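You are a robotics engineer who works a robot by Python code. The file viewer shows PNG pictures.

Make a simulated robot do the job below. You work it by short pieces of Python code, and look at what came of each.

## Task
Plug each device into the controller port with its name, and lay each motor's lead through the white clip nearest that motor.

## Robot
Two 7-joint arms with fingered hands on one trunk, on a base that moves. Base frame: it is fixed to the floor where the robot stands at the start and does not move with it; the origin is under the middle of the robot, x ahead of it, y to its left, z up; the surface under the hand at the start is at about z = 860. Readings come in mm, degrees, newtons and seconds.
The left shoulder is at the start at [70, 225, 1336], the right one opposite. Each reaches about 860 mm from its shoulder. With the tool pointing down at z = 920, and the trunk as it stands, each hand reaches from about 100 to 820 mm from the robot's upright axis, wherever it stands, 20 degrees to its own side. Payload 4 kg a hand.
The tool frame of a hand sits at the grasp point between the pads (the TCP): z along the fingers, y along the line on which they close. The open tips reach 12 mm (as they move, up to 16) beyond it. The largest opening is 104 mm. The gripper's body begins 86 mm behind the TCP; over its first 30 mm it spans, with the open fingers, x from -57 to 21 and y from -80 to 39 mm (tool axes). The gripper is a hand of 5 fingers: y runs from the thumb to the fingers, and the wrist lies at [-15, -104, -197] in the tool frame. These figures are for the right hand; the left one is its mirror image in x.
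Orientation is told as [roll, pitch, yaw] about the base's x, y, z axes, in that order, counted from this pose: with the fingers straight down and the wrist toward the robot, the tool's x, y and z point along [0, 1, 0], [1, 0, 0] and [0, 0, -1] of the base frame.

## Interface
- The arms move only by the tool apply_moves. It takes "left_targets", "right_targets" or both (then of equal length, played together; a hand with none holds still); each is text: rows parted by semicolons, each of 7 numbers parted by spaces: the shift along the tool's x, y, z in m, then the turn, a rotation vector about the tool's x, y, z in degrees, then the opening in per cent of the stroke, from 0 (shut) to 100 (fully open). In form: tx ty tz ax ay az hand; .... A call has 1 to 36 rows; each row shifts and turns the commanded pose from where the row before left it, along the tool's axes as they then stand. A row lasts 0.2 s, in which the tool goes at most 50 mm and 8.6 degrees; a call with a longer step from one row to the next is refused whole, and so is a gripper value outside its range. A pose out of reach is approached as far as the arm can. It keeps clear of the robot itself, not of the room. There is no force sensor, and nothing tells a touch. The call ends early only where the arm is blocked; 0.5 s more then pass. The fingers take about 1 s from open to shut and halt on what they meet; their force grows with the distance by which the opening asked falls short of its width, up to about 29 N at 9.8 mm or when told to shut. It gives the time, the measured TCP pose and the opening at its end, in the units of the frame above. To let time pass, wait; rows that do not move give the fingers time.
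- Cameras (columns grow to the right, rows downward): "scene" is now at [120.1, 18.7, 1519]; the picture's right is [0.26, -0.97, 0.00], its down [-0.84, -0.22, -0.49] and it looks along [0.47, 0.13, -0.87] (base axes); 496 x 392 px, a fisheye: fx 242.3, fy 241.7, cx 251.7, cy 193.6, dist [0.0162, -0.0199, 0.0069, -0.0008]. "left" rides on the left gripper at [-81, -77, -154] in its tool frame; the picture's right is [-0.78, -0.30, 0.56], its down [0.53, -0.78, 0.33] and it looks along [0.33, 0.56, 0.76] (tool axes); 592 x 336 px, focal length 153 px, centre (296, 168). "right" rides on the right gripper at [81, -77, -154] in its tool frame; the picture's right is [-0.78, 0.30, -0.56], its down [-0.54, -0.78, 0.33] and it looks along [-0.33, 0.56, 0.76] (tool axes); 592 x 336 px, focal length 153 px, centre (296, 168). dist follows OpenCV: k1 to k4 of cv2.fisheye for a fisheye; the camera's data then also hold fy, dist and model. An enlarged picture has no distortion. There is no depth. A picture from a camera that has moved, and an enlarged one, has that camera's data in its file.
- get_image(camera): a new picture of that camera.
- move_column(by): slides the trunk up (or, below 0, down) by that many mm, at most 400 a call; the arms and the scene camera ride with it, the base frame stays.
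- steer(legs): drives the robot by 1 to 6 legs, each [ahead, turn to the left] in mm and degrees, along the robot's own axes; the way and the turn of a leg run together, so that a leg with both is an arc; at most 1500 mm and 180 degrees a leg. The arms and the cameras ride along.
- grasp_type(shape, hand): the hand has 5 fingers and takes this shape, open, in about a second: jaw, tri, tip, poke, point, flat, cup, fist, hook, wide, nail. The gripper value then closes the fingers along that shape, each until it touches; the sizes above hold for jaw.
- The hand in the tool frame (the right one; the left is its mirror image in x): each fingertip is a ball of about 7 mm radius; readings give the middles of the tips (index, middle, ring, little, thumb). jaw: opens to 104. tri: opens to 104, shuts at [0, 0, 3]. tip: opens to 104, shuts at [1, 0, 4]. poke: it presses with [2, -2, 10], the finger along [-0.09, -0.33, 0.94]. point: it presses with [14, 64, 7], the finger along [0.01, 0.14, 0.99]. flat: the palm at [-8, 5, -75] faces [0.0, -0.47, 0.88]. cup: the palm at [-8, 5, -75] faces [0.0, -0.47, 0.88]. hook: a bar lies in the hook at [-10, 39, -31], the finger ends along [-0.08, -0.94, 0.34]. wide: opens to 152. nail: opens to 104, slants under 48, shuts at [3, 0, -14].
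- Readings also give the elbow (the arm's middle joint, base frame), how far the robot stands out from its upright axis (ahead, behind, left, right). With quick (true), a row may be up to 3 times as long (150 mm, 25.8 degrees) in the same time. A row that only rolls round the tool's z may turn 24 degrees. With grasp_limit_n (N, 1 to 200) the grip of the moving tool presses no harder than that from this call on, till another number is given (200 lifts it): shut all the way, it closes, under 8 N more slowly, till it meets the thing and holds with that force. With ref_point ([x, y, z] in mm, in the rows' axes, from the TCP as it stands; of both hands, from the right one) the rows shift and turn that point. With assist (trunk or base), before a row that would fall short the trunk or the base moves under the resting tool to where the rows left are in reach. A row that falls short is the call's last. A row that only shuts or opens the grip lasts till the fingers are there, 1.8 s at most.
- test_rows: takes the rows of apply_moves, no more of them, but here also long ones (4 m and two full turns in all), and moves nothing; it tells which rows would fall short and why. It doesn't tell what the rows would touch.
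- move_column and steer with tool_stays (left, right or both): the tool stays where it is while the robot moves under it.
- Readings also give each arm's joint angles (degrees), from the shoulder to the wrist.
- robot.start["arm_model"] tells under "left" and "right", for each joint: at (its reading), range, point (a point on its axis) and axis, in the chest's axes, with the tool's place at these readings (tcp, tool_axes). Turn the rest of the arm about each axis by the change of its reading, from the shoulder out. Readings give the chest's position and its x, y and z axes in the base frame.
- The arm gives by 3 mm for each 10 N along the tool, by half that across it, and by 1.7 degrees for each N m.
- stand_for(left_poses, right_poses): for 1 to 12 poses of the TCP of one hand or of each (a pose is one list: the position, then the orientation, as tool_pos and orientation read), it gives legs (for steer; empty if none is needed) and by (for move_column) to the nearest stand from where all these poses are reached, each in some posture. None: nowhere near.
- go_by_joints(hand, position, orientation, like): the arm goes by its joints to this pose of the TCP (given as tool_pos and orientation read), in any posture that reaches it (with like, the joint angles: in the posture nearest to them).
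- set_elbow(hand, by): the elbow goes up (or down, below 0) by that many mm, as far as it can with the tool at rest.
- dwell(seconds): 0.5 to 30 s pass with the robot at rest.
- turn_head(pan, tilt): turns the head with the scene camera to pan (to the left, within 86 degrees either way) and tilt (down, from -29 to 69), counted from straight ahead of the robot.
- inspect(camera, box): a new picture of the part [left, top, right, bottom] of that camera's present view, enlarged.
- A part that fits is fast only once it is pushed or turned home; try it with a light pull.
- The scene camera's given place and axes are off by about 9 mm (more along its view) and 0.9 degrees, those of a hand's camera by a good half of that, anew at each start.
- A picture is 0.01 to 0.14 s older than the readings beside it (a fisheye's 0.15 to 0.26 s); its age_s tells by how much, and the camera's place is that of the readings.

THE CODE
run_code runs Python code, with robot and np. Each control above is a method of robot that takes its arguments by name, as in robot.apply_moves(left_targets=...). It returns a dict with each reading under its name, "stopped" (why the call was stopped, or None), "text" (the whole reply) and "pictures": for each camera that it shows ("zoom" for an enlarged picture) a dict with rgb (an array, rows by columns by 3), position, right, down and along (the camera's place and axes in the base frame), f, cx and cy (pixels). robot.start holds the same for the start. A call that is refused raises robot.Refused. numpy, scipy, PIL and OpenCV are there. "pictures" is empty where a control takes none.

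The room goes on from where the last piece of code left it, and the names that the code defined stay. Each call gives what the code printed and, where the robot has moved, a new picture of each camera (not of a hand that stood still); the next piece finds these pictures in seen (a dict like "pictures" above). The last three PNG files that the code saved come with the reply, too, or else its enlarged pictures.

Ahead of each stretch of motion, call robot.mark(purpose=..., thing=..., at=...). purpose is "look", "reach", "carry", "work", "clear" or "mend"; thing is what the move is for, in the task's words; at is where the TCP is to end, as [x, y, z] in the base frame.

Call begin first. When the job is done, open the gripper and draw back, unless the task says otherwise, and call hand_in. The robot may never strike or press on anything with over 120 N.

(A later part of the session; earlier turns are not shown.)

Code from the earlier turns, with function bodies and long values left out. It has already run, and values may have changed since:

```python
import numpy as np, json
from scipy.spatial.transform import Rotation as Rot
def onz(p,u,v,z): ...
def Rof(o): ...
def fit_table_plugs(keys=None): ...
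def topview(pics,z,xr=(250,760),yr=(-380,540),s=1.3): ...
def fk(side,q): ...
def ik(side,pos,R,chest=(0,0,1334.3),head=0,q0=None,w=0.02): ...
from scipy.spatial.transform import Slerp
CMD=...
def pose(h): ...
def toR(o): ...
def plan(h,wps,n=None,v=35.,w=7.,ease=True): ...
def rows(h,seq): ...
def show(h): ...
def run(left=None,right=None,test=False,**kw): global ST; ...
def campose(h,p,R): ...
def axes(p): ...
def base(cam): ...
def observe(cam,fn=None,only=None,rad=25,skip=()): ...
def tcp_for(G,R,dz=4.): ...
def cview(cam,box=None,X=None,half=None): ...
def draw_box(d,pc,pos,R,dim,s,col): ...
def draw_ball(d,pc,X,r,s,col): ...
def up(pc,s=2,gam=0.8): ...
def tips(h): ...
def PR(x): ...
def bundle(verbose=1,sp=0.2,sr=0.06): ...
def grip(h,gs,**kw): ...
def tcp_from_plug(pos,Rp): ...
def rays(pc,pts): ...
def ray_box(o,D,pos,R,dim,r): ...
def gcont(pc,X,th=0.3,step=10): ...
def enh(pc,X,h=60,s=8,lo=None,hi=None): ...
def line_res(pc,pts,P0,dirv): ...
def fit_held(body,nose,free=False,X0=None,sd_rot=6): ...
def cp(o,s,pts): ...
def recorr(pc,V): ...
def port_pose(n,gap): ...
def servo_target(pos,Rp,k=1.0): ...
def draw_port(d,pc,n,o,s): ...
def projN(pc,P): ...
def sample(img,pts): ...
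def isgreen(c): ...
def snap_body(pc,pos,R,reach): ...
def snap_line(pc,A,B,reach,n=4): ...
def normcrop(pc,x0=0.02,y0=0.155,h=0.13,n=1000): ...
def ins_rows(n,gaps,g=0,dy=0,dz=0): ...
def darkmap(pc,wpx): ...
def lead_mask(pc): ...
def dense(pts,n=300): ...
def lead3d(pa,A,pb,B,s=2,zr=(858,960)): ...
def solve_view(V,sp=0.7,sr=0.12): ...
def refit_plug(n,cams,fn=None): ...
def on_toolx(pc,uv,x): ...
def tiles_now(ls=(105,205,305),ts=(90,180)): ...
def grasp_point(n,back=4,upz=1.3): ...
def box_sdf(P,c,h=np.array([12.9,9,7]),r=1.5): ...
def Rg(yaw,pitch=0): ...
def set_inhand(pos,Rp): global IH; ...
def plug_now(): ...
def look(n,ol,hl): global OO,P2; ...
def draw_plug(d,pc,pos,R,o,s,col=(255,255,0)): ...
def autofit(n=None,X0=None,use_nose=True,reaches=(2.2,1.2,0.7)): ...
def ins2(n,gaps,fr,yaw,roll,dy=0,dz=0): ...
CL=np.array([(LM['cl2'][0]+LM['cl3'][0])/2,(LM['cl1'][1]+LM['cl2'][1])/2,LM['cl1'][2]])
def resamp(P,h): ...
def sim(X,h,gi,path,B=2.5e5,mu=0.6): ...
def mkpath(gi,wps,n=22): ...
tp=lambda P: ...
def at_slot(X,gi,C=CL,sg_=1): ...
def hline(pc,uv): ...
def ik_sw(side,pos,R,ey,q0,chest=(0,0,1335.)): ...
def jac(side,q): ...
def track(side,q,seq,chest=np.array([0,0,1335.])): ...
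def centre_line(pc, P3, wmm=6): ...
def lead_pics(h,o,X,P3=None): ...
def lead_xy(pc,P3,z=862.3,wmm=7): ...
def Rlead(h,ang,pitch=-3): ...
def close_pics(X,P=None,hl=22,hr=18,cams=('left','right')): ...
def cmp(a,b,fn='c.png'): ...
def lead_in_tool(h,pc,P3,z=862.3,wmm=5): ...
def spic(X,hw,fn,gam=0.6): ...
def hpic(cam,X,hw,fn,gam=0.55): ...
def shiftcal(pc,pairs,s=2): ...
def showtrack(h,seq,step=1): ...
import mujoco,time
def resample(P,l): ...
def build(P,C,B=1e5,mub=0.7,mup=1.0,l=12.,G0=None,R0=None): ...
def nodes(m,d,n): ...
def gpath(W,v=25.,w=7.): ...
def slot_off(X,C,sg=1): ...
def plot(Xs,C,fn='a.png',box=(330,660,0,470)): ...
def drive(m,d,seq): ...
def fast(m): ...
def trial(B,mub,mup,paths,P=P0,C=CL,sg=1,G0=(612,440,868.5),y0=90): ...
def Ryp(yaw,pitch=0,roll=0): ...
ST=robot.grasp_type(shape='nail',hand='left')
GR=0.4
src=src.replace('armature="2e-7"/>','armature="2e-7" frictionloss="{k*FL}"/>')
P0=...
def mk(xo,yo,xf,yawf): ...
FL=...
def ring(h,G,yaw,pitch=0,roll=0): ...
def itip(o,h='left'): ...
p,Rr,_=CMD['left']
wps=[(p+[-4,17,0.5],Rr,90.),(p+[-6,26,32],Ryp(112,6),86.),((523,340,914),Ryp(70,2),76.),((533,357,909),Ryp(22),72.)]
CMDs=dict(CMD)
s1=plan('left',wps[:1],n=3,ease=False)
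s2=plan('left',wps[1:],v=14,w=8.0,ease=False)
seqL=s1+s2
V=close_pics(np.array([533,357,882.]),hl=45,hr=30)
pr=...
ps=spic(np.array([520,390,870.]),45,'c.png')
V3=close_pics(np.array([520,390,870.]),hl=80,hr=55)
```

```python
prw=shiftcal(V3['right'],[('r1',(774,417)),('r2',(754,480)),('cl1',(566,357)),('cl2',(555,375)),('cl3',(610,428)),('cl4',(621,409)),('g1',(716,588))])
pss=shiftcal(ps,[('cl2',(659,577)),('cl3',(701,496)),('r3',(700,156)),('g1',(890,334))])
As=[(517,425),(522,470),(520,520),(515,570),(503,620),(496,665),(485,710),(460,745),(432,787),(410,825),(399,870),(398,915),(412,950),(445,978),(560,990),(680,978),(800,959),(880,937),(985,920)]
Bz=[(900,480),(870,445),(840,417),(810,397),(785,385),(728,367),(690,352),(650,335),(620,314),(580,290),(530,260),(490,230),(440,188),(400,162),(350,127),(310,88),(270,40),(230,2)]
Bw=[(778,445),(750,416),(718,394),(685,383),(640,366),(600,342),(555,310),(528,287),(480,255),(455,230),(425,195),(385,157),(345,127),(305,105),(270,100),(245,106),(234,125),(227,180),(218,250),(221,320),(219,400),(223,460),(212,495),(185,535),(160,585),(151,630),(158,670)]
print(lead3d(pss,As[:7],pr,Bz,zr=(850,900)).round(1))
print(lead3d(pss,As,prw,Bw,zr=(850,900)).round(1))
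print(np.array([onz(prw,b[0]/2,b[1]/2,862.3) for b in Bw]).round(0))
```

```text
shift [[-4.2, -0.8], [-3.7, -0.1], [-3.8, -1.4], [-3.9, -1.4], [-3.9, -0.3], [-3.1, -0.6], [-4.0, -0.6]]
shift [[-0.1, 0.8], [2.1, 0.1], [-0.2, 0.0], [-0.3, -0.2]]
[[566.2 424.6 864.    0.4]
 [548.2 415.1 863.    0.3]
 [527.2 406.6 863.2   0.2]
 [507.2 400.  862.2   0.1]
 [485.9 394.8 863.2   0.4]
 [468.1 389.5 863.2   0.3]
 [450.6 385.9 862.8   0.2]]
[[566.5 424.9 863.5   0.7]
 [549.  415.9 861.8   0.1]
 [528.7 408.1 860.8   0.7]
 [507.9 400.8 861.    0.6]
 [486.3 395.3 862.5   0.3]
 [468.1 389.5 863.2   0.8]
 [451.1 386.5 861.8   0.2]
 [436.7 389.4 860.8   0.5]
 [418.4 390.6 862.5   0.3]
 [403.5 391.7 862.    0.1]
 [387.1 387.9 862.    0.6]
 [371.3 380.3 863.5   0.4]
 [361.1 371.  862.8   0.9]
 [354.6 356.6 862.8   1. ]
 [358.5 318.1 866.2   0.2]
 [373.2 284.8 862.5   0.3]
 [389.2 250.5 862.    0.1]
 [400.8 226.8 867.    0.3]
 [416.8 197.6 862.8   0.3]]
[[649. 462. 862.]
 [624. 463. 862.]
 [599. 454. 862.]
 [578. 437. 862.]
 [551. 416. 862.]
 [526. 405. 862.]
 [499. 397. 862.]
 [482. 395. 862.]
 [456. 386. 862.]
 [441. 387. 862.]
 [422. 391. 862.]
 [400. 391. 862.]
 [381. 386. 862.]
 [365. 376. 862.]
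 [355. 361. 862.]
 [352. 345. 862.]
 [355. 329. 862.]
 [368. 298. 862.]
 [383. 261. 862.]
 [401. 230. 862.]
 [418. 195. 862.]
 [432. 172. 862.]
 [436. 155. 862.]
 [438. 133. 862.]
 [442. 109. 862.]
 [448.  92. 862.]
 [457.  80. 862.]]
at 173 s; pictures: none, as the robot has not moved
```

```python
wps=[((580,405,910),Ryp(55),35.),((622,444.5,888),Ryp(86),13.)]
seqL=plan('left',wps,v=22,w=8)
showtrack('left',seqL,3)
robot.mark(purpose="mend",thing="RAIL motor's lead, sprung off the clip",at=[622,444.5,888])
run(left=seqL,grasp_limit_n=20)
print(ST['left_elbow'])
V=close_pics(np.array([615,443,872.]),hl=36,hr=18)
```

```text
0 [539. 363. 909.] [  9.  28.  -7.  99.   8. -74.  37.] el [ 137.  377. 1049.] wr [ 438.  331. 1107.]
3 [564. 389. 910.] [ 16.  23.  -6.  91.  -3. -80.  49.] el [ 174.  351. 1048.] wr [ 478.  328. 1107.]
6 [593. 417. 907.] [ 26.  18.  -5.  76. -14. -85.  63.] el [ 226.  325. 1062.] wr [ 534.  330. 1105.]
9 [617. 440. 892.] [ 37.  15.  -4.  56. -22. -85.  78.] el [ 278.  307. 1092.] wr [ 587.  338. 1090.]
10 [622. 444. 888.] [ 40.  14.  -4.  50. -24. -84.  82.] el [ 292.  303. 1103.] wr [ 600.  341. 1085.]
t 176.1 stopped None chest [1.4, 0.4, 1335.4]
left pos [622.3 444.1 885.7] ori [0.4, 0.3, 85.8] open 15.2 err [ 0.3 -0.4 -2.3] [-0.27  0.42 -0.2 ] q [40.2, 13.5, -2.6, 49.4, -24.3, -83.8, 81.1] tips [-2.9, 13.8, -13.8] [-2.3, -14.8, -15.1]
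[293.5, 298.2, 1104.1]
at 176 s; pictures: scene, left, a.png, b.png
```

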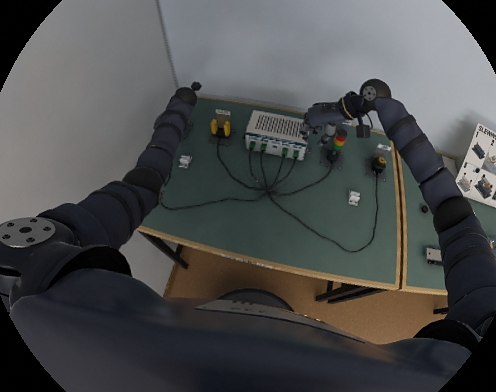

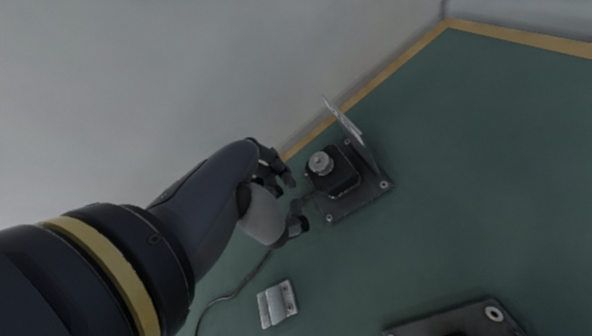

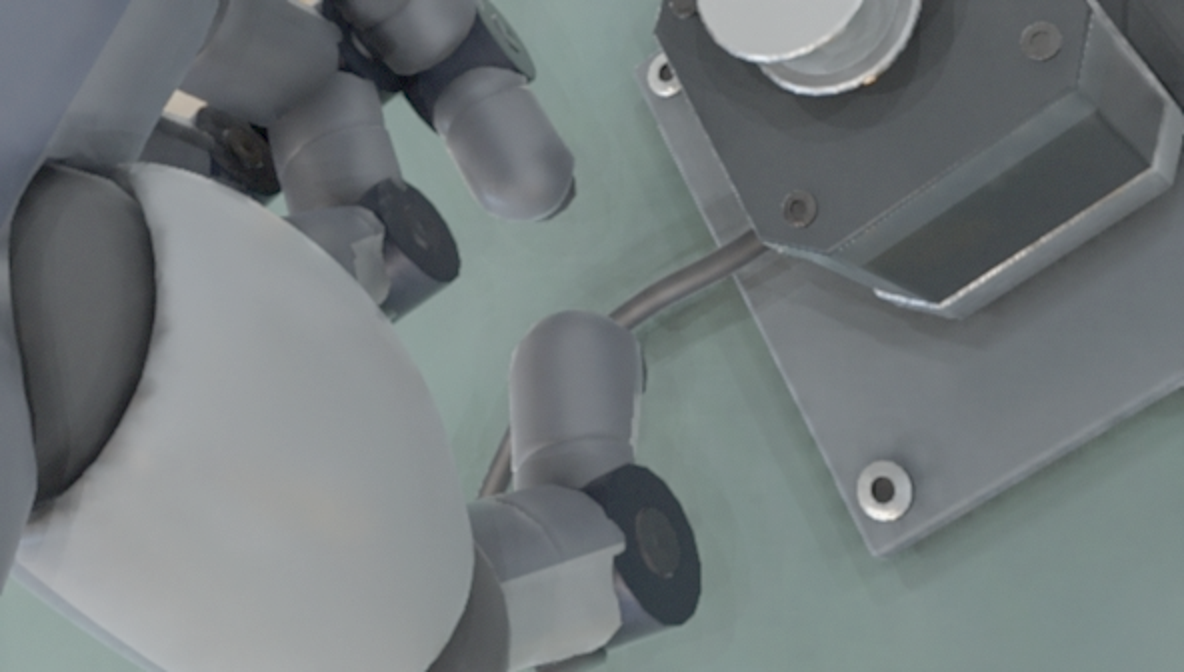

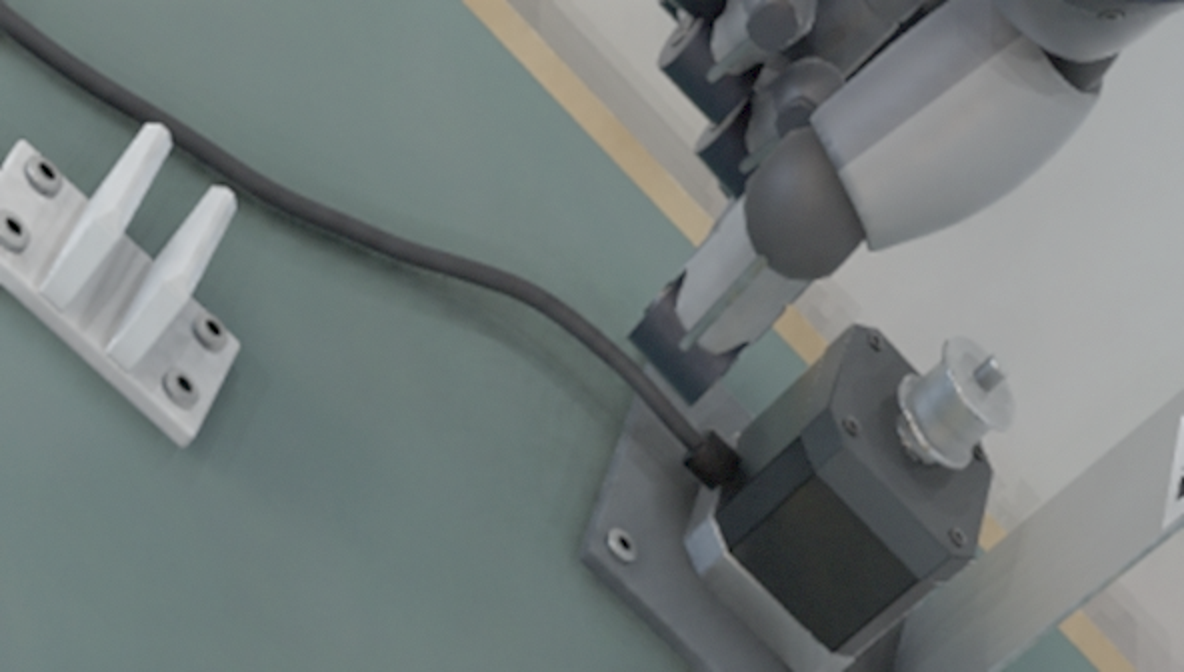

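```python
pl=shiftcal(V['left'],[('r2',(883,490)),('r1',(664,75))])
pr=shiftcal(V['right'],[('r2',(622,544)),('cl3',(183,386)),('cl4',(212,331))])
A=[(760,243),(730,258),(700,273),(670,290),(645,305),(620,322),(505,452),(490,488)]
B=[(700,445),(670,412),(640,381),(610,352),(580,326),(550,305),(520,288),(480,273),(440,261),(400,249),(350,229),(300,207),(250,181)]
print(lead3d(pl,A,pr,B,zr=(858,895)).round(1)); print(ST['left_fingertips'])
```

```text
shift [[5.0, -0.8], [2.7, -0.0]]
shift [[-10.8, -2.7], [-10.8, -2.7], [-10.7, -2.1]]
[[642.1 440.9 874.    0.1]
 [637.4 441.7 873.8   0. ]
 [632.4 442.7 873.2   0.3]
 [627.3 443.2 873.    0.2]
 [622.9 443.7 872.8   0.2]
 [618.3 443.8 872.5   0.1]
 [590.6 439.9 867.2   0.3]
 [585.5 437.  866.2   0.1]]
[[-2.9, 13.8, -13.8], [8.8, -4.3, -47.0], [24.4, -6.7, -56.1], [35.9, -7.4, -61.9], [-2.3, -14.8, -15.1]]
at 176 s; pictures: none, as the robot has not moved
```

```python
Rn=Ryp(87)
Pq=np.array([622.3,444.5,856.0])
robot.mark(purpose="reach",thing="RAIL motor's lead",at=[float(x) for x in Pq])
seq=[(Pq+[0,0,dz],Rn,13) for dz in (24,14,6,1.5)]+[(Pq,Rn,9),(Pq,Rn,4.5)]
run(left=seq,grasp_limit_n=8)
run(left=[(Pq+np.array([-12,0.3,-0.3])*t,Rn,GR) for t in (0.02,0.05,0.1,0.18,0.3,0.45,0.6,0.75,0.9,1.0)],grasp_limit_n=2)
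Xc=(tips('left')[0]+tips('left')[4])/2;print(Xc)
V=close_pics(Xc+[0,-5,0],None,hl=32,hr=14)
```

```text
t 178.7 stopped None chest [1.1, 0.0, 1335.4]
left pos [622.  443.7 853.5] ori [0.3, 0.2, 86.8] open 3.6 err [-0.3 -0.8 -2.5] [-0.18  0.31 -0.2 ] q [41.7, 12.7, -3.0, 40.9, -25.4, -78.2, 85.3] tips [-2.8, 9.6, -14.6] [-1.6, -10.7, -14.7]
t 181.6 stopped None chest [-0.2, -0.1, 1334.9]
left pos [608.6 444.9 853.9] ori [0.4, 0.2, 86.9] open 0.0 err [-1.7  0.1 -1.8] [-0.18  0.41 -0.1 ] q [38.3, 13.2, -2.4, 46.6, -24.9, -80.4, 84.1] tips [-3.9, 5.6, -14.2] [-3.7, -5.4, -15.1]
[612.50464094 444.83979714 868.52267605]
at 182 s; pictures: scene, left, a.png, b.png
```

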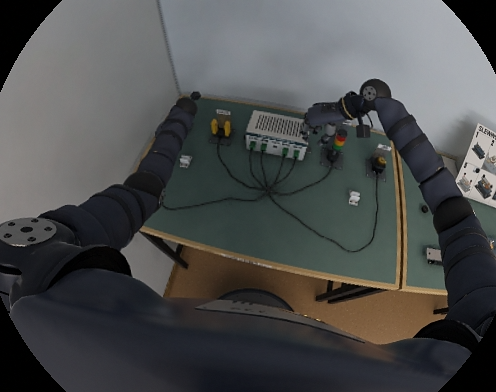

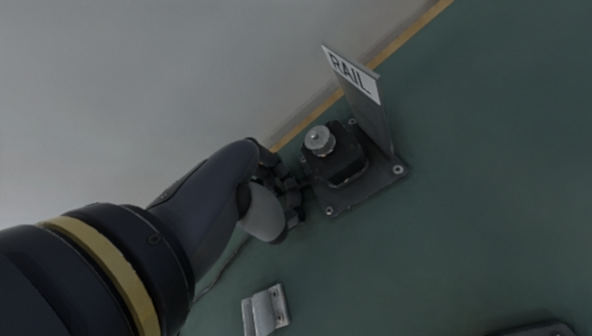

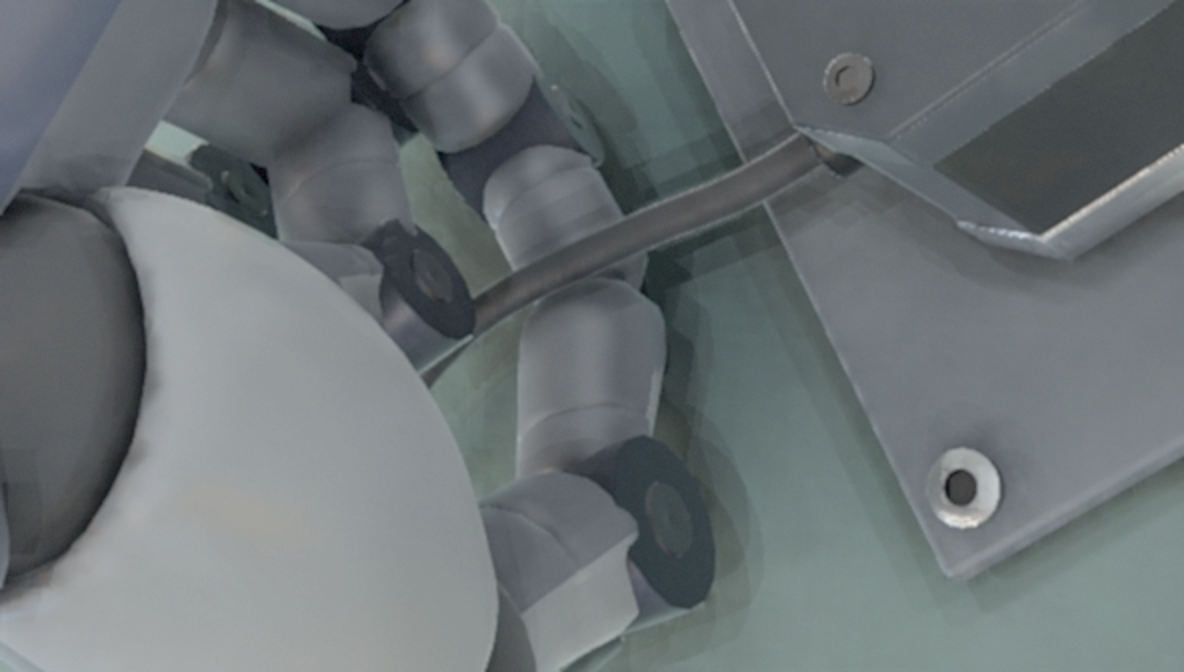

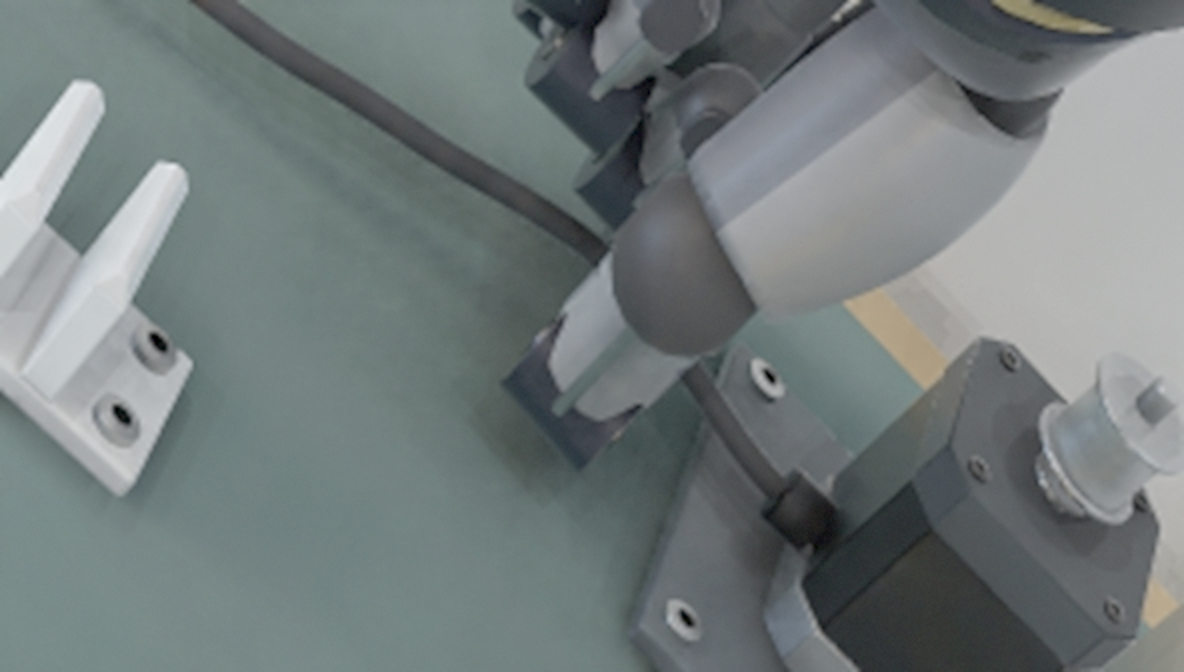

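```python
import os,time
print(os.cpu_count())
obsA=np.array([[624,445.3,871],[604.2,441.3,871.2],[589.1,423.5,877],[580.6,393.4,891.5],[571.5,371.7,899.8],[557.4,347.4,906.8],[535.8,331.7,907.5],[409,369,866],[397,351,862],[390,325,862],[386,290,862],[389,259,862],[398,233,862],[413,201,862],[430,169,862]])
obsB=np.array([[623,443.7,872.8],[590.6,439.9,867],[566,424.6,864],[548,415,863],[527,406.6,862],[507,400,862],[486,395,862],[451,386,862],[418,390.6,862],[387,388,862],[361,371,862],[353,345,862],[368,298,862],[383,261,862],[401,230,862],[418,195,862],[432,172,862]])
def dist(X,O):
    Y=dense(X,1500);return np.linalg.norm(O[:,None,:2]-Y[None,:,:2],axis=2).min(1)
def replay(B,mub,mup,fl):
    global FL;FL=fl
    m,d,n=build(P0,CL,B=B,mub=mub,mup=mup,l=15.,G0=np.array([613,446.5,867.]),R0=Rof([0,0,82]));fast(m)
    drive(m,d,[(np.array([613,446.5,867.]),Rof([0,0,82]))]);Xs=[nodes(m,d,n).copy()]
    drive(m,d,gpath([[613,446.5,867,82],[590,447,879,84],[525,443,887,95],[437,426,887,112]]))
    drive(m,d,gpath([[437,426,887,112],[470,365,900,138],[530,325,900,155]],v=18));Xs.append(nodes(m,d,n).copy())
    drive(m,d,gpath([[530,325,900,155],[497,342,886,128],[500,328,874,120],[488,356,872,118]],v=15))
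    hb=m.body('h').id;g=np.where(m.geom_bodyid==hb)[0];m.geom_contype[g]=0;m.body_contype[hb]=0
    mujoco.mj_step(m,d,400);Xs.append(nodes(m,d,n).copy())
    print(B,mub,mup,fl,'A',dist(Xs[1],obsA).mean().round(1),'B',dist(Xs[2],obsB).mean().round(1),'y@533',round(float(dense(Xs[2][:16],500)[np.abs(dense(Xs[2][:16],500)[:,0]-533).argmin(),1])))
    return Xs
t0=time.time();res=[]
for pr_ in ((1e5,0.7,1.0,0.),(3e5,0.7,1.0,0.1),(3e5,0.7,1.0,0.3),(1e6,0.7,1.0,0.2),(1e6,0.7,1.0,0.4)):
    res.append(replay(*pr_));print(round(time.time()-t0))
    if time.time()-t0>100: break
plot([r[1] for r in res]+[obsA]*3,CL,'a.png');plot([r[2] for r in res]+[obsB]*3,CL,'b.png')
```

```text
2
100000.0 0.7 1.0 0.0 A 16.3 B 26.7 y@533 436
23
300000.0 0.7 1.0 0.1 A 17.1 B 22.4 y@533 368
47
300000.0 0.7 1.0 0.3 A 25.9 B 24.6 y@533 418
69
1000000.0 0.7 1.0 0.2 A 25.4 B 23.6 y@533 420
88
1000000.0 0.7 1.0 0.4 A 25.6 B 23.9 y@533 420
109
at 182 s; pictures: a.png, b.png
```

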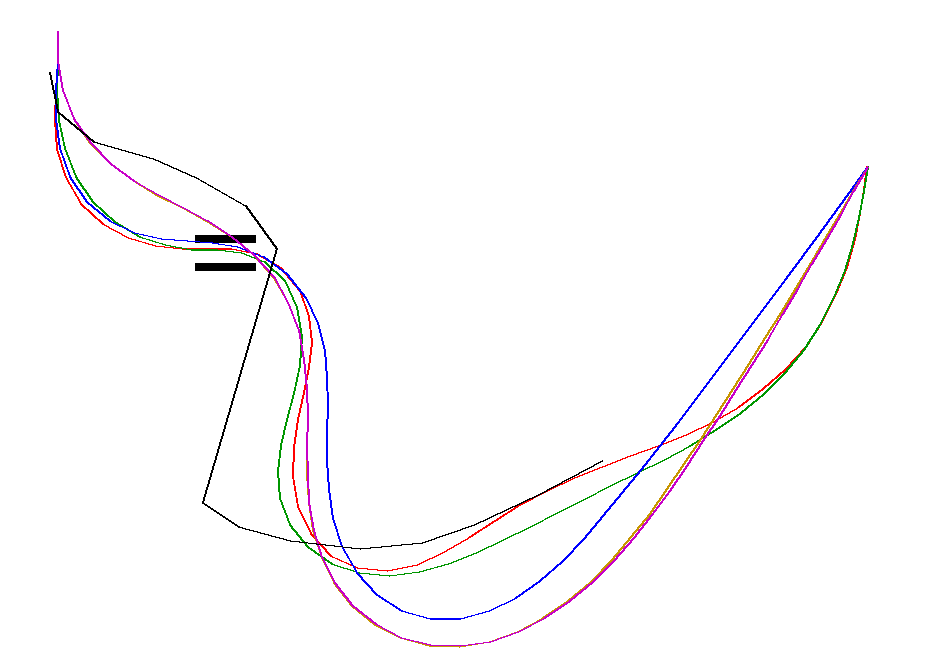

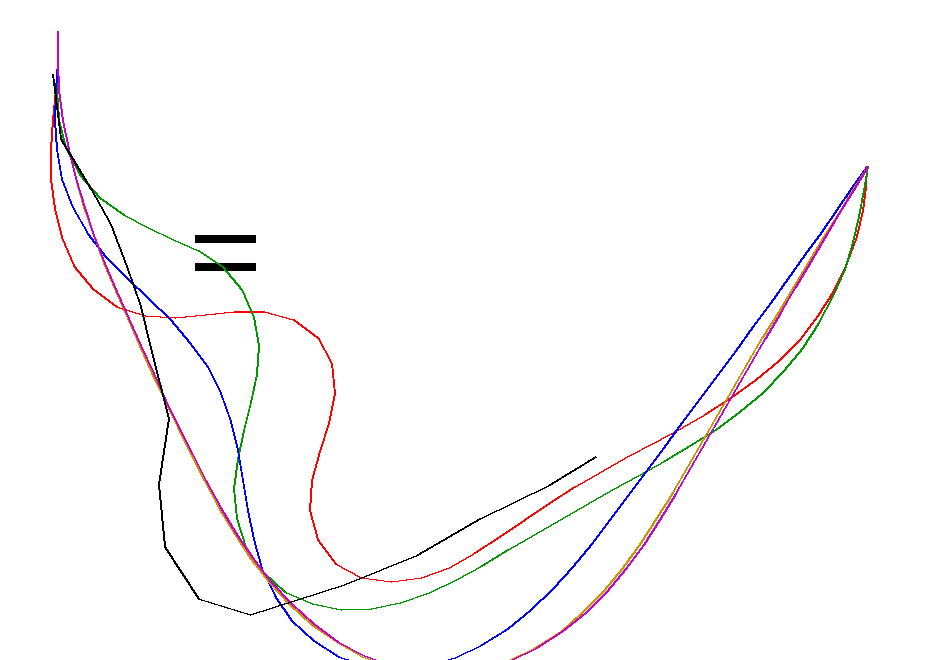

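```python
def setrest(m,d,n):
    for i in range(1,n): m.qpos_spring[4*(i-1):4*i]=d.qpos[4*(i-1):4*i]
def flow(m,d,n,ay,rate):
    q=Rot.from_quat(d.qpos[:4*(n-1)].reshape(-1,4)[:,[1,2,3,0]]);q0=Rot.from_quat(m.qpos_spring[:4*(n-1)].reshape(-1,4)[:,[1,2,3,0]])
    e=(q0.inv()*q).as_rotvec();e[:,0]=0;a=np.linalg.norm(e,axis=1);k=np.maximum(0,1-ay/np.maximum(a,1e-9))*rate
    m.qpos_spring[:4*(n-1)]=(q0*Rot.from_rotvec(e*k[:,None])).as_quat()[:,[3,0,1,2]].ravel()
def drive2(M,seq):
    m,d,n,ay,rate=M
    for G,R in seq:
        p0=d.mocap_pos[0].copy();sl=Slerp([0,1],Rot.from_quat([d.mocap_quat[0][[1,2,3,0]],Rot.from_matrix(R).as_quat()]));Q=sl(np.arange(1,11)/10).as_quat()[:,[3,0,1,2]]
        for k in range(10):
            d.mocap_pos[0]=p0+(G/1e3-p0)*(k+1)/10;d.mocap_quat[0]=Q[k];mujoco.mj_step(m,d,10)
            if k%5==4: flow(m,d,n,ay,rate)
    return nodes(m,d,n).copy()
def hand(M,on):
    m=M[0];hb=m.body('h').id;g=np.where(m.geom_bodyid==hb)[0];m.geom_contype[g]=2*on;m.body_contype[hb]=2*on
def hold(M,k):
    d=M[1];return drive2(M,[(d.mocap_pos[0]*1e3,Rot.from_quat(d.mocap_quat[0][[1,2,3,0]]).as_matrix())]*k)
P1=np.r_[P0[:22],[[438,133,862.3],[448,92,862.3],[470,70,862.3],[490,62,862.3]]]
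def replay(B,mub,mup,Ry,rate=1.):
    global FL;FL=0
    m,d,n=build(P1,CL,B=B,mub=mub,mup=mup,l=15.,G0=np.array([613,446.5,867.]),R0=Rof([0,0,82]));fast(m);setrest(m,d,n);M=(m,d,n,15./Ry,rate)
    drive2(M,gpath([[613,446.5,867,82],[590,447,879,84],[525,443,887,95],[437,426,887,112]]))
    drive2(M,gpath([[437,426,887,112],[470,365,900,138],[530,325,900,155]],v=14));XA=hold(M,2)
    drive2(M,gpath([[530,325,900,155],[497,342,886,128],[500,328,874,120],[488,356,872,118]],v=15))
    hand(M,0);XB=hold(M,4)
    print(B,mub,mup,Ry,rate,'A',dist(XA,obsA).mean().round(1),'B',dist(XB,obsB).mean().round(1))
    return XA,XB,M
t0=time.time();res=[]
for pr_ in ((2e5,0.5,1.0,50),(6e5,0.5,1.0,50),(6e5,0.5,0.5,80),(2e6,0.5,1.0,80),(2e6,0.5,0.5,50),(2e5,0.3,0.5,30)):
    res.append(replay(*pr_));print(round(time.time()-t0))
    if time.time()-t0>100: break
plot([r[0] for r in res]+[obsA]*(8-len(res)),CL,'a.png');plot([r[1] for r in res]+[obsB]*(8-len(res)),CL,'b.png')
```

```text
200000.0 0.5 1.0 50 1.0 A 13.8 B 17.6
14
600000.0 0.5 1.0 50 1.0 A 6.8 B 13.0
26
600000.0 0.5 0.5 80 1.0 A 10.5 B 7.5
38
2000000.0 0.5 1.0 80 1.0 A 18.1 B 13.8
48
2000000.0 0.5 0.5 50 1.0 A 20.9 B 18.2
58
200000.0 0.3 0.5 30 1.0 A 15.9 B 14.7
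68
at 182 s; pictures: a.png, b.png
```

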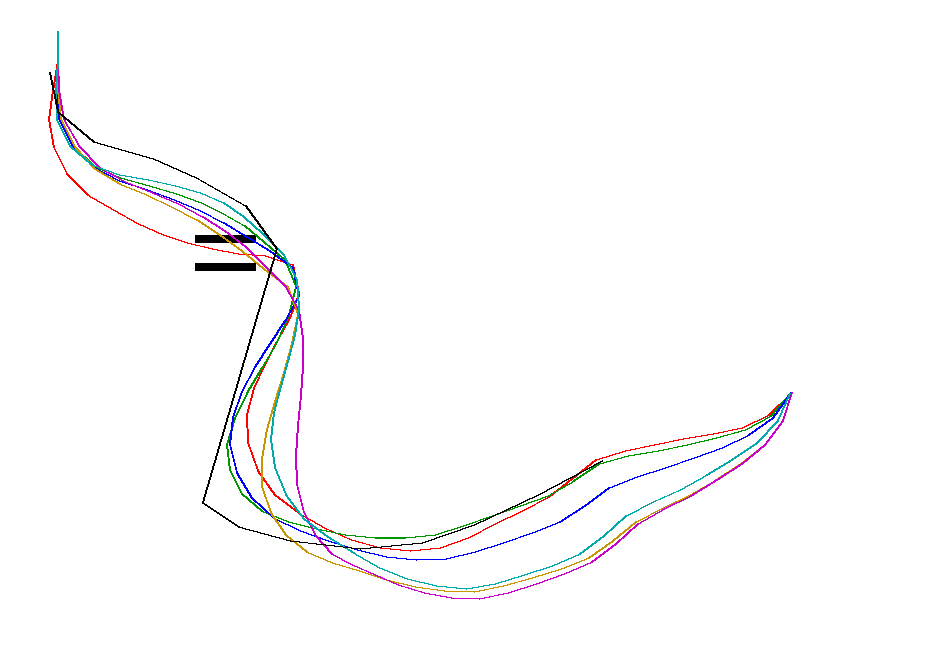

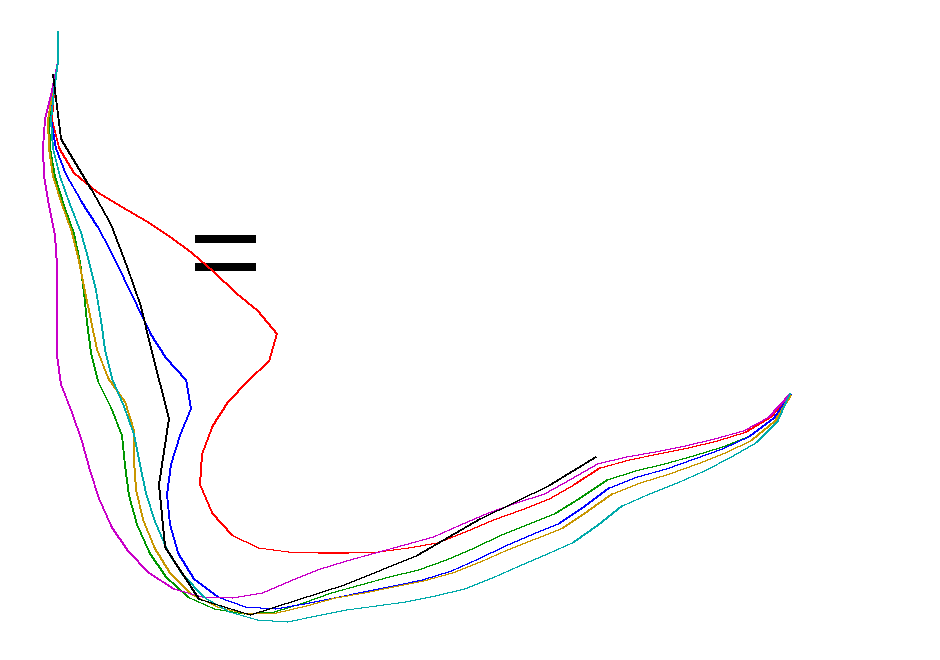

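```python
t0=time.time();res=[]
for pr_ in ((5e5,0.7,0.6,60),(6e5,0.8,0.8,65),(4e5,0.6,0.6,55),(8e5,0.9,0.7,70),(5e5,0.7,0.4,70)):
    res.append(replay(*pr_))
print(round(time.time()-t0))
plot([r[0] for r in res]+[obsA]*(8-len(res)),CL,'a.png');plot([r[1] for r in res]+[obsB]*(8-len(res)),CL,'b.png')
P2=np.r_[[[644.5,441.5,873],[630,443,873.2],[612,444,872],[590.6,439.9,867]],obsB[2:],[[438,133,862.3],[448,92,862.3],[470,70,862.3],[490,62,862.3]]]
def cross(X,C=CL):
    Y=dense(X[:22],800);i=np.hypot(Y[:,0]-C[0],Y[:,1]-C[1]).argmin();t=Y[min(i+20,799)]-Y[max(i-20,0)];t/=np.linalg.norm(t[:2])
    return 'off %.0f z %.0f hd %.0f'%(t[0]*(C[1]-Y[i,1])-t[1]*(C[0]-Y[i,0]),Y[i,2],np.degrees(np.arctan2(t[1],t[0]))%360)
def try2(par,paths,P=P2,C=CL,G0=(612,444,864.),y0=87,rel=True):
    global FL;FL=0
    B,mub,mup,Ry=par
    m,d,n=build(P,C,B=B,mub=mub,mup=mup,l=15.,G0=np.array(G0),R0=Rof([0,0,y0]));fast(m);setrest(m,d,n);M=(m,d,n,15./Ry,1.)
    Xs=[];last=[*G0,y0]
    for W in paths:
        drive2(M,gpath([last]+W,v=22));Xs.append(hold(M,1));last=W[-1]
    if rel: hand(M,0);Xs.append(hold(M,4))
    print(par,[cross(X,C) for X in Xs]);return Xs
```

```text
500000.0 0.7 0.6 60 1.0 A 9.5 B 19.5
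600000.0 0.8 0.8 65 1.0 A 8.1 B 19.1
400000.0 0.6 0.6 55 1.0 A 9.3 B 21.1
800000.0 0.9 0.7 70 1.0 A 6.3 B 7.6
500000.0 0.7 0.4 70 1.0 A 6.5 B 15.5
62
at 182 s; pictures: a.png, b.png
```

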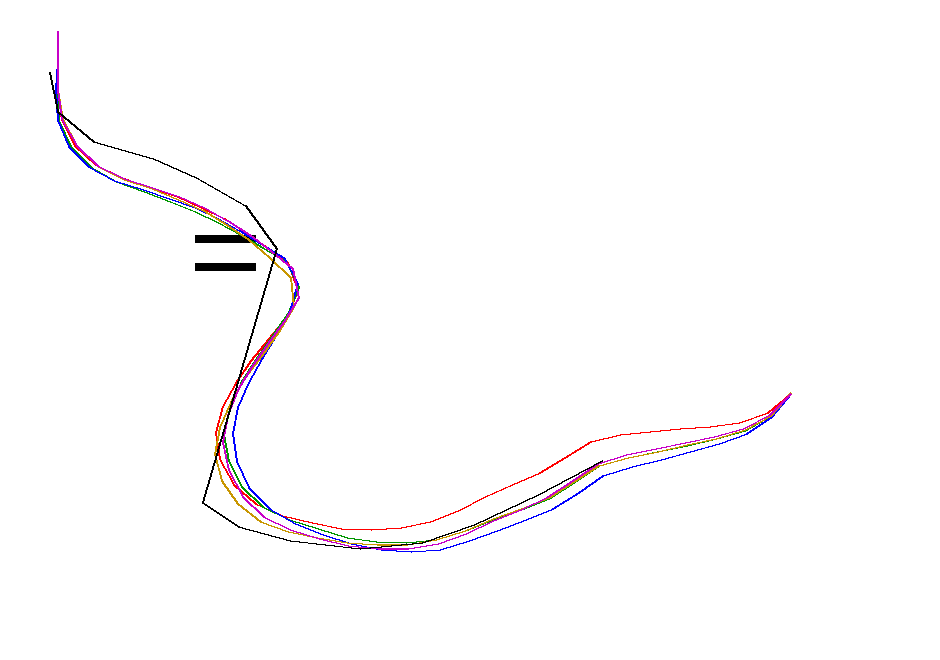

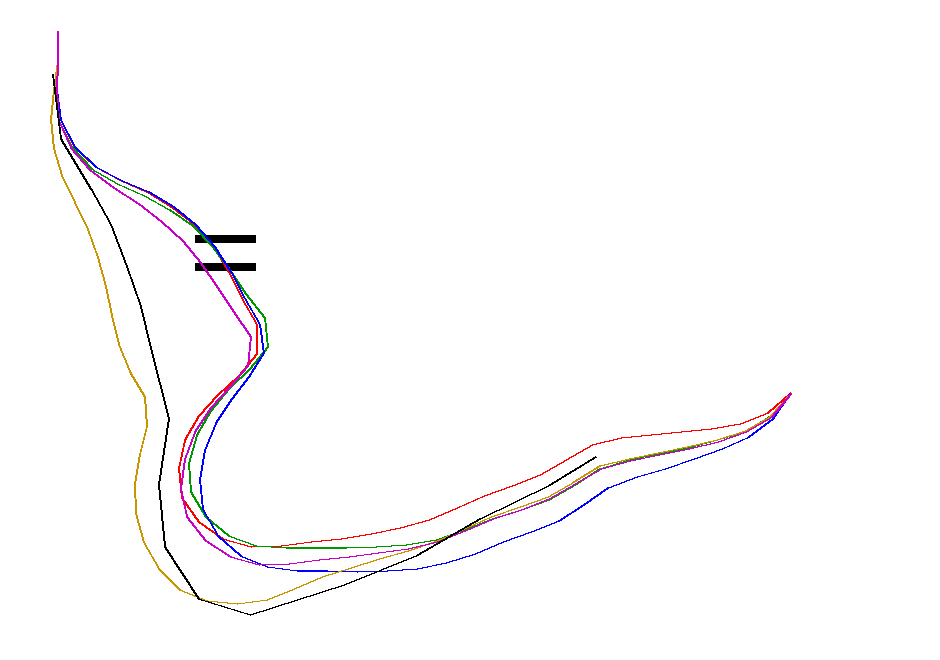

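```python
def try2(par,paths,P=P2,C=CL,G0=(612,444,864.),y0=87,rel=True,muc=0.3):
    global FL;FL=0
    B,mub,mup,Ry=par
    m,d,n=build(P,C,B=B,mub=mub,mup=mup,l=15.,G0=np.array(G0),R0=Rof([0,0,y0]));fast(m);setrest(m,d,n);M=(m,d,n,15./Ry,1.)
    m.geom_friction[1:6,0]=muc
    Xs=[];last=[*G0,y0]
    for W in paths:
        drive2(M,gpath([last]+W,v=22));Xs.append(hold(M,1));last=W[-1]
    if rel: hand(M,0);Xs.append(hold(M,4))
    print(par,[cross(X,C) for X in Xs]);return Xs
par=(8e5,0.7,0.7,65)
out=[[585,438,878,100],[530,410,890,110]]
cands={
'swing205':[out+[[450,385,895,112]],[[480,320,915,135],[560,270,915,155]],[[495,335,895,128],[495,335,874,122]]],
'swing260':[out+[[400,385,895,105]],[[420,310,925,125],[500,225,925,145]],[[455,280,905,128],[455,280,872,122]]],
'corner':[out+[[440,385,895,105],[365,365,905,112]],[[375,290,950,125],[425,220,950,135]],[[405,240,872,125]]],
'bigV':[out+[[440,385,900,105],[370,350,930,112]],[[360,260,975,120],[375,195,975,125]],[[340,160,872,125]]],
}
t0=time.time();RES={}
for k,c in cands.items():
    print(k);RES[k]=try2(par,c)
print(time.time()-t0)
plot([RES[k][-2] for k in cands],CL,'a.png',box=(290,660,0,470));plot([RES[k][-1] for k in cands],CL,'b.png',box=(290,660,0,470))
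```

```text
swing205
(800000.0, 0.7, 0.7, 65) ['off 52 z 890 hd 198', 'off -50 z 878 hd 264', 'off -20 z 879 hd 203', 'off -20 z 865 hd 201']
swing260
(800000.0, 0.7, 0.7, 65) ['off 54 z 872 hd 197', 'off -17 z 878 hd 243', 'off -20 z 866 hd 206', 'off -20 z 866 hd 207']
corner
(800000.0, 0.7, 0.7, 65) ['off 56 z 878 hd 197', 'off 22 z 865 hd 214', 'off 27 z 862 hd 205', 'off 31 z 862 hd 204']
bigV
(800000.0, 0.7, 0.7, 65) ['off 50 z 885 hd 200', 'off 9 z 886 hd 224', 'off 10 z 886 hd 219', 'off 28 z 862 hd 210']
41.680094480514526
at 182 s; pictures: a.png, b.png
```

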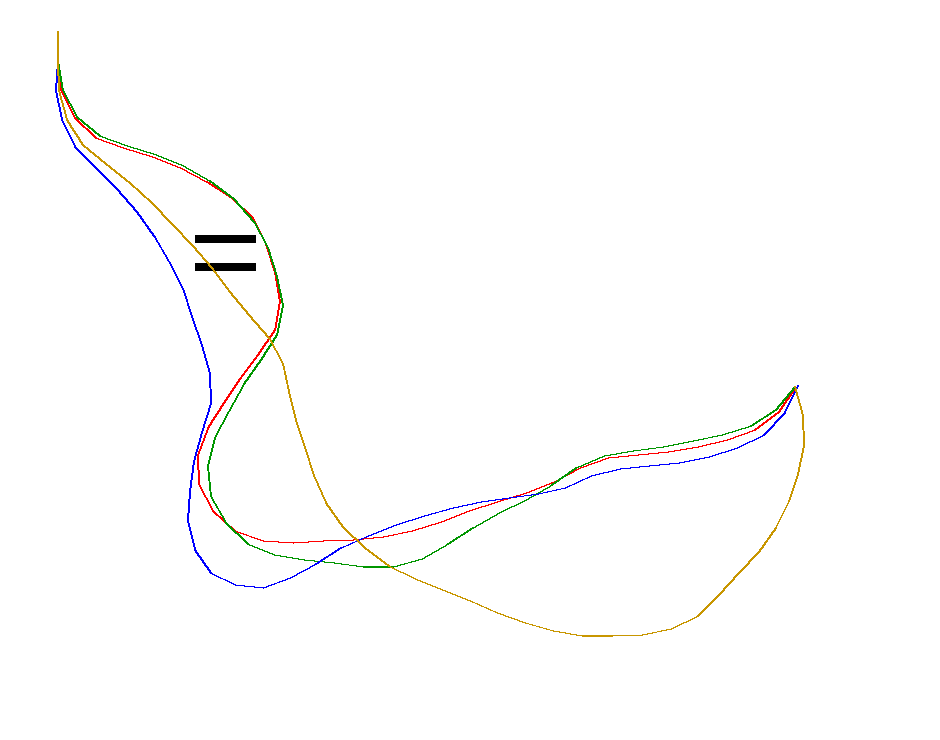

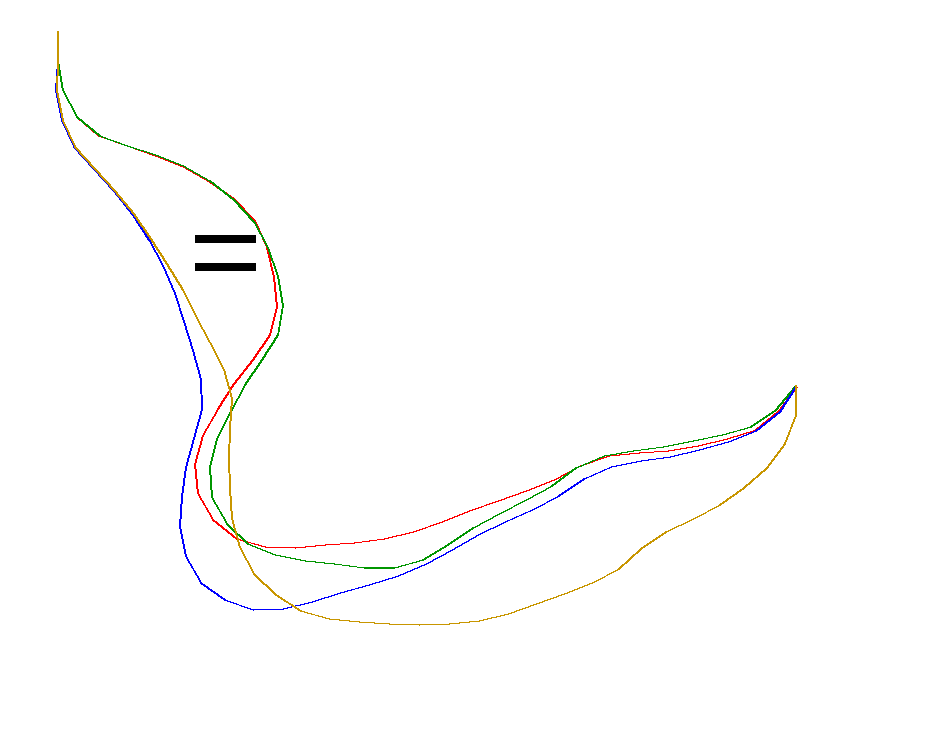

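```python
cands={
'a':[out+[[450,385,895,112]],[[480,320,920,135],[550,270,925,150]],[[515,322,915,135],[503,335,895,128],[503,335,874,124]]],
'b':[out+[[420,388,895,108]],[[450,310,925,130],[530,240,935,145]],[[510,315,920,135],[500,335,895,128],[500,335,874,124]]],
'c':[out+[[450,385,895,112]],[[490,335,915,130],[520,310,915,140]],[[503,335,895,128],[503,335,874,124]]],
}
t0=time.time();RES={}
for k,c in cands.items():
    print(k);RES[k]=try2(par,c,muc=0.2);RES[k+'2']=try2((1.2e6,0.7,0.7,50),c,muc=0.2)
print(time.time()-t0)
plot([RES[k][-2] for k in RES],CL,'a.png',box=(290,660,0,470));plot([RES[k][-1] for k in RES],CL,'b.png',box=(290,660,0,470))
```

```text
a
(800000.0, 0.7, 0.7, 65) ['off 52 z 890 hd 198', 'off -39 z 881 hd 257', 'off -34 z 881 hd 159', 'off -26 z 864 hd 187']
(1200000.0, 0.7, 0.7, 50) ['off 51 z 889 hd 198', 'off -27 z 871 hd 253', 'off 47 z 862 hd 199', 'off 48 z 865 hd 199']
b
(800000.0, 0.7, 0.7, 65) ['off 54 z 880 hd 197', 'off -24 z 875 hd 250', 'off -33 z 883 hd 141', 'off -32 z 862 hd 235']
(1200000.0, 0.7, 0.7, 50) ['off 53 z 879 hd 197', 'off 55 z 862 hd 196', 'off 49 z 862 hd 198', 'off 47 z 862 hd 198']
c
(800000.0, 0.7, 0.7, 65) ['off 52 z 890 hd 198', 'off -27 z 909 hd 231', 'off -2 z 886 hd 211', 'off 39 z 862 hd 203']
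(1200000.0, 0.7, 0.7, 50) ['off 51 z 889 hd 198', 'off -27 z 906 hd 231', 'off -3 z 887 hd 210', 'off 48 z 862 hd 198']
77.70026636123657
at 182 s; pictures: a.png, b.png
```

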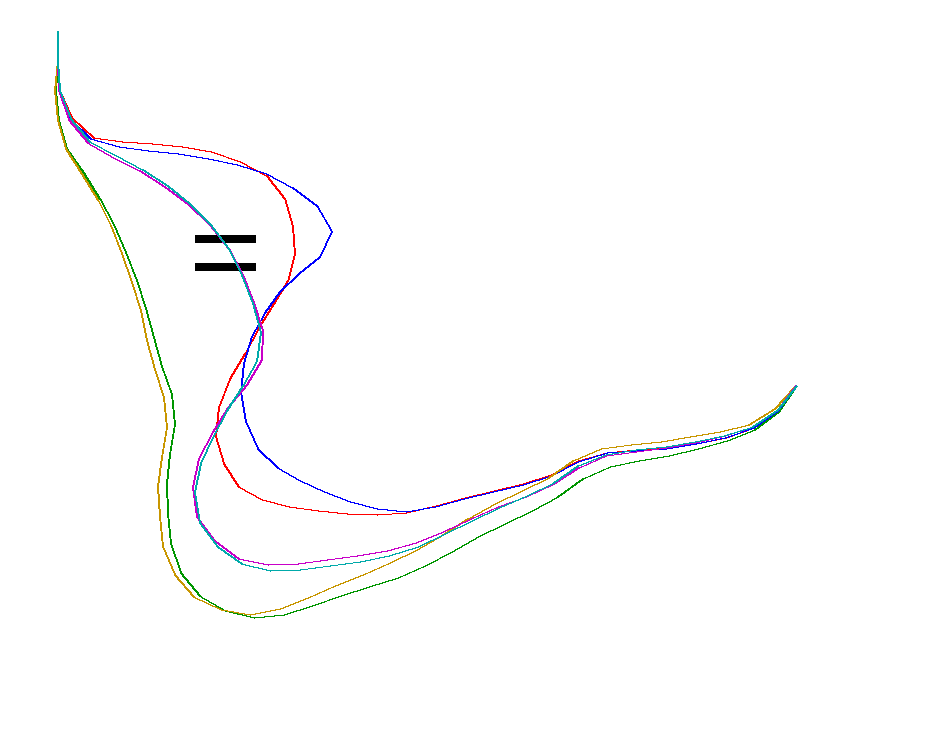

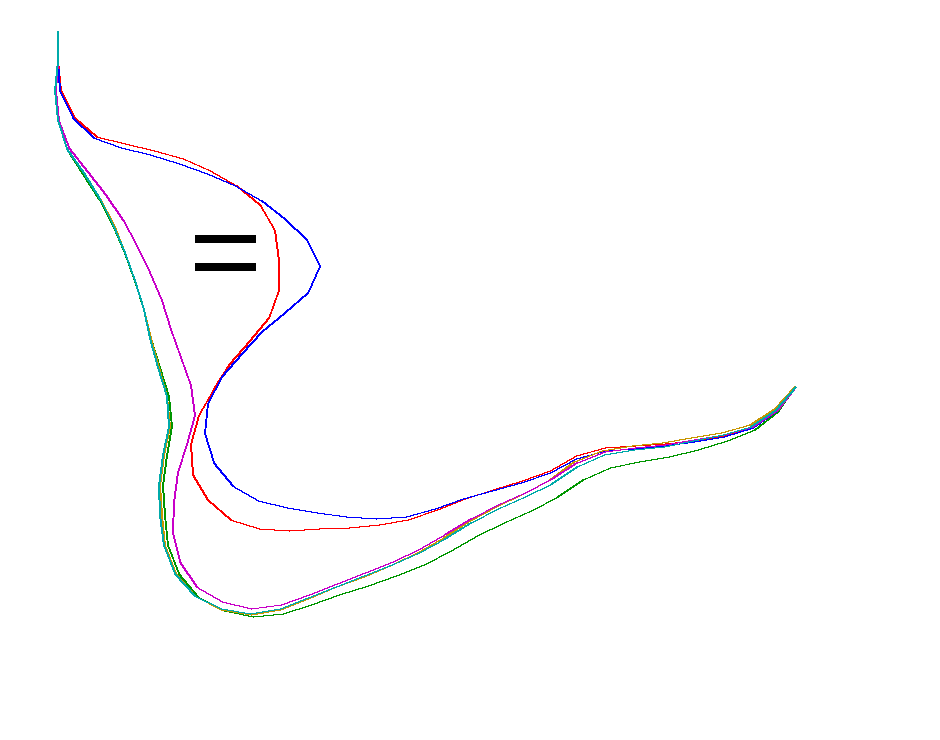

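```python
src=src.replace("((0,21,-10),(0,29,-32),8))","((0,21,-10),(0,29,-32),8),((0,29,-32),(0,20,-65),9),((0,-38,-38),(0,-25,-70),14),((0,20,-70),(0,-25,-75),12),((14,24,-24),(14,0,-22),8),((30,20,-32),(30,0,-31),8))")
exec(src)
t0=time.time();RES={}
for ext in ((532,300),(548,288),(565,278)):
    c=[out+[[455,385,895,112]],[[490,335,915,130],[*ext,915,148]],[[512,325,912,135],[503,335,895,128],[503,335,870,124]]]
    print(ext)
    for pp in ((8e5,0.8,0.7,68),(1.2e6,0.7,0.7,55)): RES[(ext,pp)]=try2(pp,c,muc=0.2)
print(time.time()-t0)
plot([RES[k][-2] for k in RES],CL,'a.png',box=(290,660,0,470));plot([RES[k][-1] for k in RES],CL,'b.png',box=(290,660,0,470))
```

```text
(532, 300)
(800000.0, 0.8, 0.7, 68) ['off 50 z 892 hd 198', 'off -34 z 906 hd 241', 'off -4 z 886 hd 214', 'off 6 z 886 hd 212']
(1200000.0, 0.7, 0.7, 55) ['off 50 z 891 hd 198', 'off -36 z 905 hd 241', 'off 2 z 887 hd 210', 'off 43 z 862 hd 200']
(548, 288)
(800000.0, 0.8, 0.7, 68) ['off 50 z 892 hd 198', 'off -48 z 901 hd 250', 'off -7 z 886 hd 213', 'off -6 z 886 hd 213']
(1200000.0, 0.7, 0.7, 55) ['off 50 z 891 hd 198', 'off -50 z 901 hd 252', 'off 1 z 887 hd 209', 'off 34 z 863 hd 201']
(565, 278)
(800000.0, 0.8, 0.7, 68) ['off 50 z 892 hd 198', 'off -53 z 897 hd 144', 'off -9 z 886 hd 214', 'off -9 z 886 hd 214']
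(1200000.0, 0.7, 0.7, 55) ['off 50 z 891 hd 198', 'off -59 z 930 hd 144', 'off 0 z 886 hd 207', 'off 27 z 862 hd 202']
65.67869830131531
at 182 s; pictures: a.png, b.png
```

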